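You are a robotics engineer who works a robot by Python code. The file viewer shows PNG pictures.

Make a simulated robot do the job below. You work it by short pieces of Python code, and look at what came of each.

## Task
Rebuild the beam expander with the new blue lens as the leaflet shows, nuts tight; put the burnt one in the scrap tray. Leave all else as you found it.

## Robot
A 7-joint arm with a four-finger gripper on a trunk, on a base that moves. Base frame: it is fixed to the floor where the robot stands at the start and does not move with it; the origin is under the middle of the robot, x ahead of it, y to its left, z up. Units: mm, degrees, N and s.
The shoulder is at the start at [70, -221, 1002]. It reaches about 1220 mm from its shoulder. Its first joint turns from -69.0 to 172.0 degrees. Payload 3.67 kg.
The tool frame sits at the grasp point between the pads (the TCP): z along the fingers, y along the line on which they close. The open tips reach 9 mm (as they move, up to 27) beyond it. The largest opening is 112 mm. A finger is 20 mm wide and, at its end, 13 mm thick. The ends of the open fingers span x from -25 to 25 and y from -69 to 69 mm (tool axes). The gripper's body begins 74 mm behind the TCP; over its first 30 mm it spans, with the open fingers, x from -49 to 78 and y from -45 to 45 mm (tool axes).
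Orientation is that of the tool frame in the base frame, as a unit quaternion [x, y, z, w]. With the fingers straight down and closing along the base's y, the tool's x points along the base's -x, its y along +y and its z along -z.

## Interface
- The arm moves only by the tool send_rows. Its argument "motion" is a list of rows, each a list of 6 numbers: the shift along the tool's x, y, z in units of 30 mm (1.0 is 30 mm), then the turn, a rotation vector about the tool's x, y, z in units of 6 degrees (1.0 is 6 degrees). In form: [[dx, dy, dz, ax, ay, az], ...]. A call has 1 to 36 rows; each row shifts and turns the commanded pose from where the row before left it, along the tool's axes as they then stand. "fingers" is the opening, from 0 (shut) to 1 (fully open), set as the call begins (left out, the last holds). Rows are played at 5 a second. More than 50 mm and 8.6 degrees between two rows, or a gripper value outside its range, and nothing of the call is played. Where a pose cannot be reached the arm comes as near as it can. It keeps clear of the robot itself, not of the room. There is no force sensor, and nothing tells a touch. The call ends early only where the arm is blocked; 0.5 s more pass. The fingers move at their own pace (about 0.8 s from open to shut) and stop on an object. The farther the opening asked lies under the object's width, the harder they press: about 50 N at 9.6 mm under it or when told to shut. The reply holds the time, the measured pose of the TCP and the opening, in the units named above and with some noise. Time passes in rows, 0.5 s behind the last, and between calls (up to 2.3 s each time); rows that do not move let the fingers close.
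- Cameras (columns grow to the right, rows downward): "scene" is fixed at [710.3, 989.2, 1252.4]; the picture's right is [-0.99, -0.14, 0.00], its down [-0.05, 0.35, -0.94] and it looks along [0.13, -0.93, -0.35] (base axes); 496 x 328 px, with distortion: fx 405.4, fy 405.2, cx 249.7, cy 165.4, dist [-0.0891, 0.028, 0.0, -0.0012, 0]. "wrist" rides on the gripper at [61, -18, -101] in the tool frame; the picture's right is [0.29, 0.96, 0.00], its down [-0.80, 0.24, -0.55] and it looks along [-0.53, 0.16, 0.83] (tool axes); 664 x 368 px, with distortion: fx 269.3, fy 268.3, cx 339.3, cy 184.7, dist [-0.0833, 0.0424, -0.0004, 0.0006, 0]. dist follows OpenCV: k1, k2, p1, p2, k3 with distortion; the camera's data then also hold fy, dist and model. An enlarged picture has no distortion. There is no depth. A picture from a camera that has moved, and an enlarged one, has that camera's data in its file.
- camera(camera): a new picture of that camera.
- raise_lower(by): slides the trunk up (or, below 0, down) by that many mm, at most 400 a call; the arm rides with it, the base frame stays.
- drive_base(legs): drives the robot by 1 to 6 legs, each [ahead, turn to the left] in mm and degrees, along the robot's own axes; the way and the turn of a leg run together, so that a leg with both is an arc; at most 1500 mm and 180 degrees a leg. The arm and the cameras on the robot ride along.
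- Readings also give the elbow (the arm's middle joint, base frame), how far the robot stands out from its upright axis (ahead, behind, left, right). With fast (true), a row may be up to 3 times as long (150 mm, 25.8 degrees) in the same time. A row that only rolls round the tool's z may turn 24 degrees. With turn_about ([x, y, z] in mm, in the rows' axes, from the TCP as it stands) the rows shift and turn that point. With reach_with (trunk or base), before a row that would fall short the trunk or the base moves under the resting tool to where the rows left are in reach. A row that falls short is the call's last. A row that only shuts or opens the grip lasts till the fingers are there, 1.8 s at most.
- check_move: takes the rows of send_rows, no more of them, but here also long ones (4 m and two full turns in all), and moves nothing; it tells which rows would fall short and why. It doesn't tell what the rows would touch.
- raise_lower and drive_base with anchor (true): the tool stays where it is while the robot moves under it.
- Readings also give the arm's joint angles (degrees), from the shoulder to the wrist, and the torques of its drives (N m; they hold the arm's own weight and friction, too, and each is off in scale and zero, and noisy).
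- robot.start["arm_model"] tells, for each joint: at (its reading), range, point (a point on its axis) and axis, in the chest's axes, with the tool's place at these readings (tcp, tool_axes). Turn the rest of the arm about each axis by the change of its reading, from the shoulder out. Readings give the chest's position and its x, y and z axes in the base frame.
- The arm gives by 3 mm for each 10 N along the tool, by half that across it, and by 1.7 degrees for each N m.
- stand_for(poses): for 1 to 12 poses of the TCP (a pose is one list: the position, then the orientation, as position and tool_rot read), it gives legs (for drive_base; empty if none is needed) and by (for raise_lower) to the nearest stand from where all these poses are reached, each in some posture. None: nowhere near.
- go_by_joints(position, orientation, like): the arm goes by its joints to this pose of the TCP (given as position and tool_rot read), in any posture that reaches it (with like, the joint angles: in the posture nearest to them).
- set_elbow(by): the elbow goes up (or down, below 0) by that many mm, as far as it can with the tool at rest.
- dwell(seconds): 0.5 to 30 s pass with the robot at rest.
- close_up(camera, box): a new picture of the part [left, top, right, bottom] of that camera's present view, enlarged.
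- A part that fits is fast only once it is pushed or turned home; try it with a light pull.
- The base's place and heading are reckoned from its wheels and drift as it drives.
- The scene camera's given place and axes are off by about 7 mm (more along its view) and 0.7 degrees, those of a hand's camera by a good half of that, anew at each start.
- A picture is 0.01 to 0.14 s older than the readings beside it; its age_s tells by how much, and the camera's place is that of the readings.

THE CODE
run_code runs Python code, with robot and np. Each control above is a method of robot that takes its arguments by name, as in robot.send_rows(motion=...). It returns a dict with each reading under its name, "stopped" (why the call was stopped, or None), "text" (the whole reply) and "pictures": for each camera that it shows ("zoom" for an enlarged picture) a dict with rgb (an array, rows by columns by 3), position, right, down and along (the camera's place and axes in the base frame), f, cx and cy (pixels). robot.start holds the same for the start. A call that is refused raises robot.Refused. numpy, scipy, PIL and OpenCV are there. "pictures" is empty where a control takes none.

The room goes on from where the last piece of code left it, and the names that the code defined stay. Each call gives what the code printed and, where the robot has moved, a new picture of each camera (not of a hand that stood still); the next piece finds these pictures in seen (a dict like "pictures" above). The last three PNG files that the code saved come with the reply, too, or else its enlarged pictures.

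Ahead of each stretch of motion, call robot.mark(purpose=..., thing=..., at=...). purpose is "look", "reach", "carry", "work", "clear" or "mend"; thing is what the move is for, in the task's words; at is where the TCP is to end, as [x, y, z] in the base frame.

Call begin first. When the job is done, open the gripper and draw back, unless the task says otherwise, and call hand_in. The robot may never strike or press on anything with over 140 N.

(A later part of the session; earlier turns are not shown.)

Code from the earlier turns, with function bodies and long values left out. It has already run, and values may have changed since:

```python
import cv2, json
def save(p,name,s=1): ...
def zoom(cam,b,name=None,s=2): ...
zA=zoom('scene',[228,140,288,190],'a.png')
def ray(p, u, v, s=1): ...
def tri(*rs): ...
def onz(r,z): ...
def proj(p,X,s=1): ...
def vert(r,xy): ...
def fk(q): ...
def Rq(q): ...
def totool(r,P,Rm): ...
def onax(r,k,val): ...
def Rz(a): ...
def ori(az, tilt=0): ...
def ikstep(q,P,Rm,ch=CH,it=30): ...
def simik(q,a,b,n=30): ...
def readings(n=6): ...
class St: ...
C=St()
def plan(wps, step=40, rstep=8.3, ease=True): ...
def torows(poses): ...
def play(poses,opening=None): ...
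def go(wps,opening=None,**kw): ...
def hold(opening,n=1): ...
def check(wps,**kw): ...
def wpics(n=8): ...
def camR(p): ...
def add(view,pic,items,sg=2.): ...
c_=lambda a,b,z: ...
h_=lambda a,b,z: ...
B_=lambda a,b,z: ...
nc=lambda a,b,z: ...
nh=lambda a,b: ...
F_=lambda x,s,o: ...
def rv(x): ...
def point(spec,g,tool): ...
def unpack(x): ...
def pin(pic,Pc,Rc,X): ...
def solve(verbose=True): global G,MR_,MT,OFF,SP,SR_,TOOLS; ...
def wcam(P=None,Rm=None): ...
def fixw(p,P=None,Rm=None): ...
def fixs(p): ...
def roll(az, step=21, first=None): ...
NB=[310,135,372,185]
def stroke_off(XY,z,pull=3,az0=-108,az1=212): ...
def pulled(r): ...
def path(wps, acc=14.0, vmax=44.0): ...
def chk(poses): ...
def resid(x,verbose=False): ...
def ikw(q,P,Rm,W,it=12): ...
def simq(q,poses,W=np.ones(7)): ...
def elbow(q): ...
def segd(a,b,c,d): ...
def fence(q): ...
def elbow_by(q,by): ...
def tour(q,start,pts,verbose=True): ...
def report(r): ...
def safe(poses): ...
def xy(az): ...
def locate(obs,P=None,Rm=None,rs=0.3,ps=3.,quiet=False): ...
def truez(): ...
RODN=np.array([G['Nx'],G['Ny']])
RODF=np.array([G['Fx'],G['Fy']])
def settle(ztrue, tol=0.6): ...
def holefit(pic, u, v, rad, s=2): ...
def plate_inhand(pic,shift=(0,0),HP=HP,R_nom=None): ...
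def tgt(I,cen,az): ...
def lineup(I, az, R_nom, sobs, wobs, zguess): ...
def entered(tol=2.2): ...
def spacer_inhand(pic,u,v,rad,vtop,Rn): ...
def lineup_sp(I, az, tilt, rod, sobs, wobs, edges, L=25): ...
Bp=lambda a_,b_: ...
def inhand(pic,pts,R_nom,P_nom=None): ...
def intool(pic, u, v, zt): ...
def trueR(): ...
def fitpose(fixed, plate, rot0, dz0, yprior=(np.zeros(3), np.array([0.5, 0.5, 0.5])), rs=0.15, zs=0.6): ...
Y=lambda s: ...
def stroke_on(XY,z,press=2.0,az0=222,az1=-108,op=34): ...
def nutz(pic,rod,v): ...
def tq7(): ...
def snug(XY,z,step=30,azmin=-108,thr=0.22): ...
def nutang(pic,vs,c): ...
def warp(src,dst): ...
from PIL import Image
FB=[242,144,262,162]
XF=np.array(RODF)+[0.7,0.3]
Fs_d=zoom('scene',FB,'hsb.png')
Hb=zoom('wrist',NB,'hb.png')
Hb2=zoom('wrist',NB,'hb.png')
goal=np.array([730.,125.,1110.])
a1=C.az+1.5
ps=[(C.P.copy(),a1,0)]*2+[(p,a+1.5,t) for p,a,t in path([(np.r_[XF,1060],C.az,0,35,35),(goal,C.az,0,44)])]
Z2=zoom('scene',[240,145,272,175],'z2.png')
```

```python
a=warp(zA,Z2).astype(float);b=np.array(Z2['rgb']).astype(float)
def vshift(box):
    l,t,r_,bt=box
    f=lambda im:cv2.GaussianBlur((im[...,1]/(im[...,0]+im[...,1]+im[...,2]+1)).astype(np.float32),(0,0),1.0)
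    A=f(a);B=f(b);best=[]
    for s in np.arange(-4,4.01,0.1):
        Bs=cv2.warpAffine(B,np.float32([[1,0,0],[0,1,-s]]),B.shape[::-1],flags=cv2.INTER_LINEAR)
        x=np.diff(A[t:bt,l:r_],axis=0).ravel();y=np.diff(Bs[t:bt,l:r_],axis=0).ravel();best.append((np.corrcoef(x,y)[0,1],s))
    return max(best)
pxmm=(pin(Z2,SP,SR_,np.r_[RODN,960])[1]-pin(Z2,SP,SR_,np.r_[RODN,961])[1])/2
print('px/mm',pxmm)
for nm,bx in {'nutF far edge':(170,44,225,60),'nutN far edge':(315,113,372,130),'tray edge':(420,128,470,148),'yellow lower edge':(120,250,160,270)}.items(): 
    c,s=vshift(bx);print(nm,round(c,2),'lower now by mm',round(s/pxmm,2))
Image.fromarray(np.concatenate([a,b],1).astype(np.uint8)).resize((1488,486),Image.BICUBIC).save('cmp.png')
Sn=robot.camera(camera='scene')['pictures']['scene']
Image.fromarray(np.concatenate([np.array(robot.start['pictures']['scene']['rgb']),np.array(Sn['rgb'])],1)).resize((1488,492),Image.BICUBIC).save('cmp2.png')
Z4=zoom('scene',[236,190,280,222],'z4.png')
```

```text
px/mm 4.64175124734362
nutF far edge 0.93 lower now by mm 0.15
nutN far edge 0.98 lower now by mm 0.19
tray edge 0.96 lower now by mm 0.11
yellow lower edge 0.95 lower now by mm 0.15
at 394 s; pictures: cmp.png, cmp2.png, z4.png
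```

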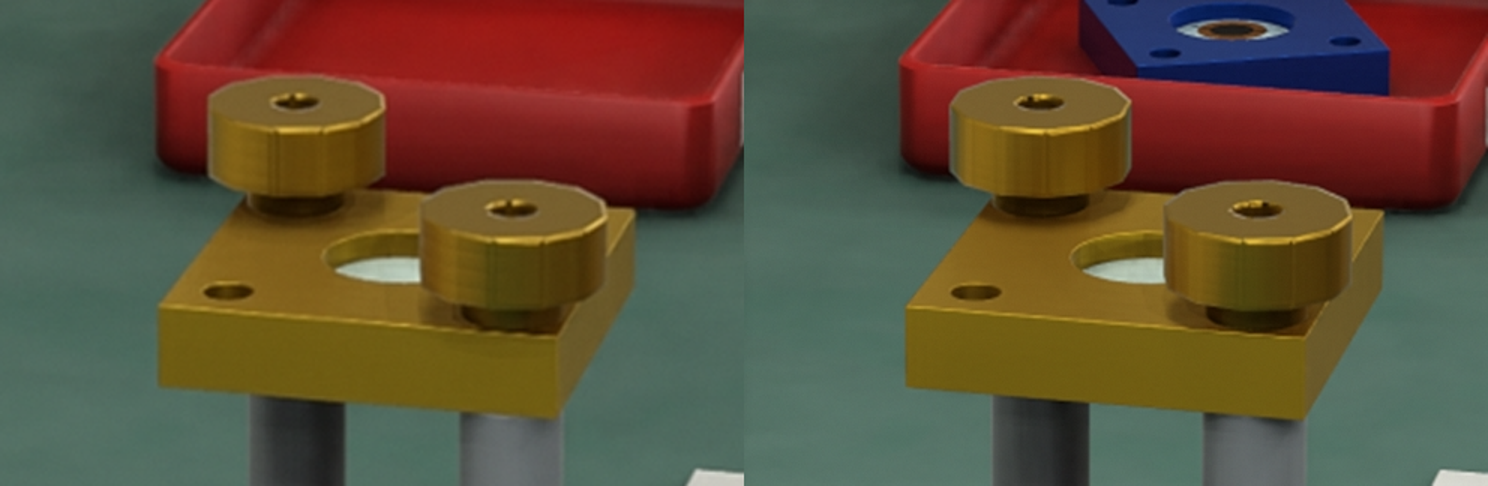

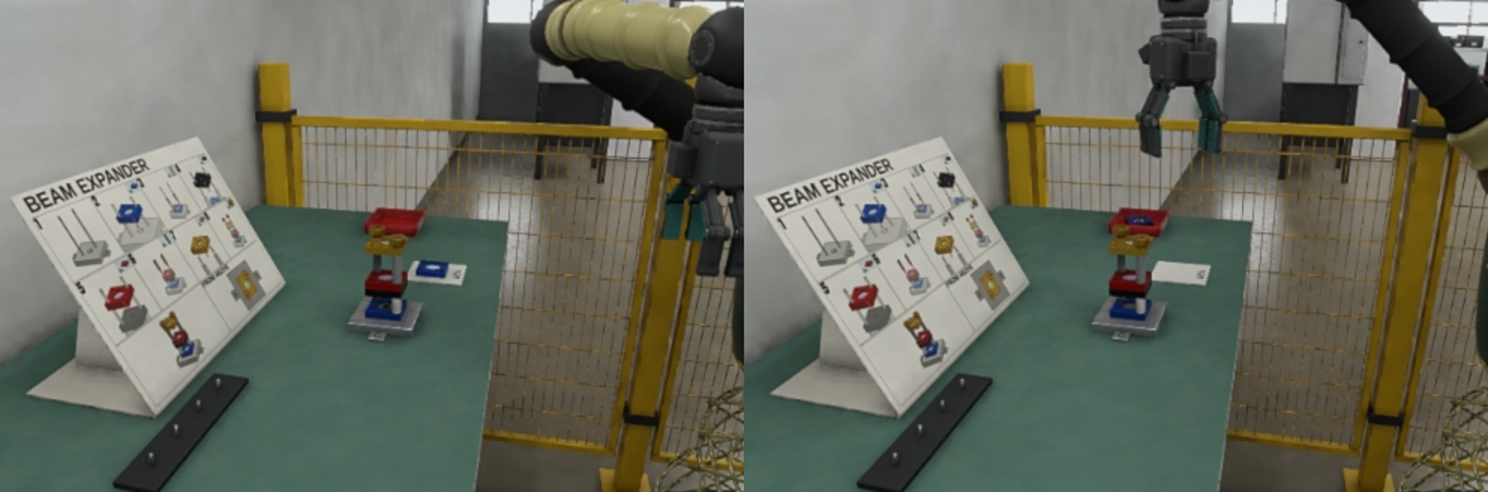

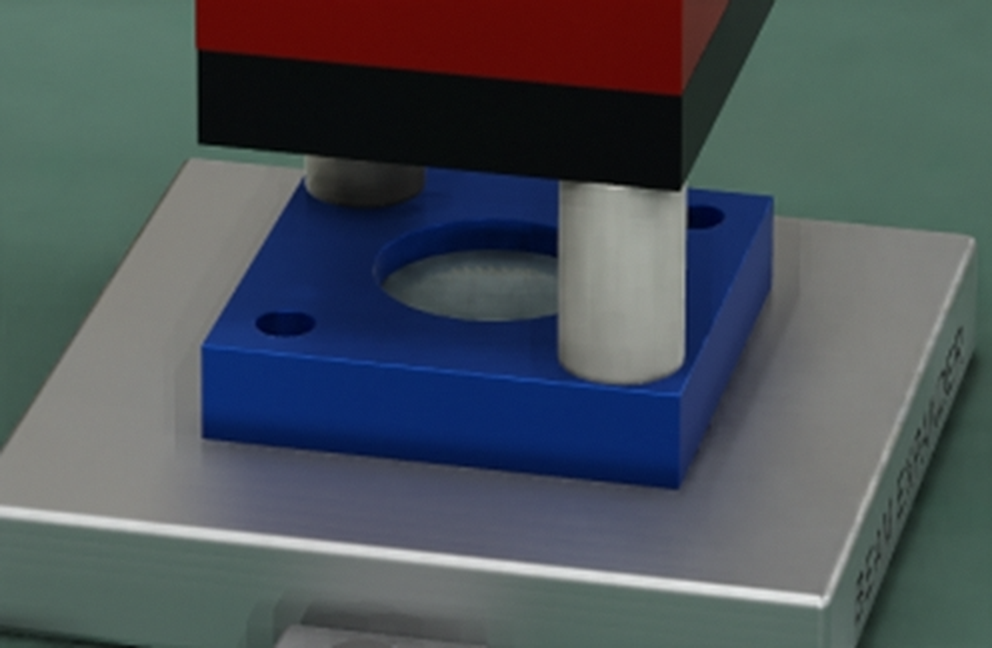

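Request:
hand_in()

```text
Handed in.
```

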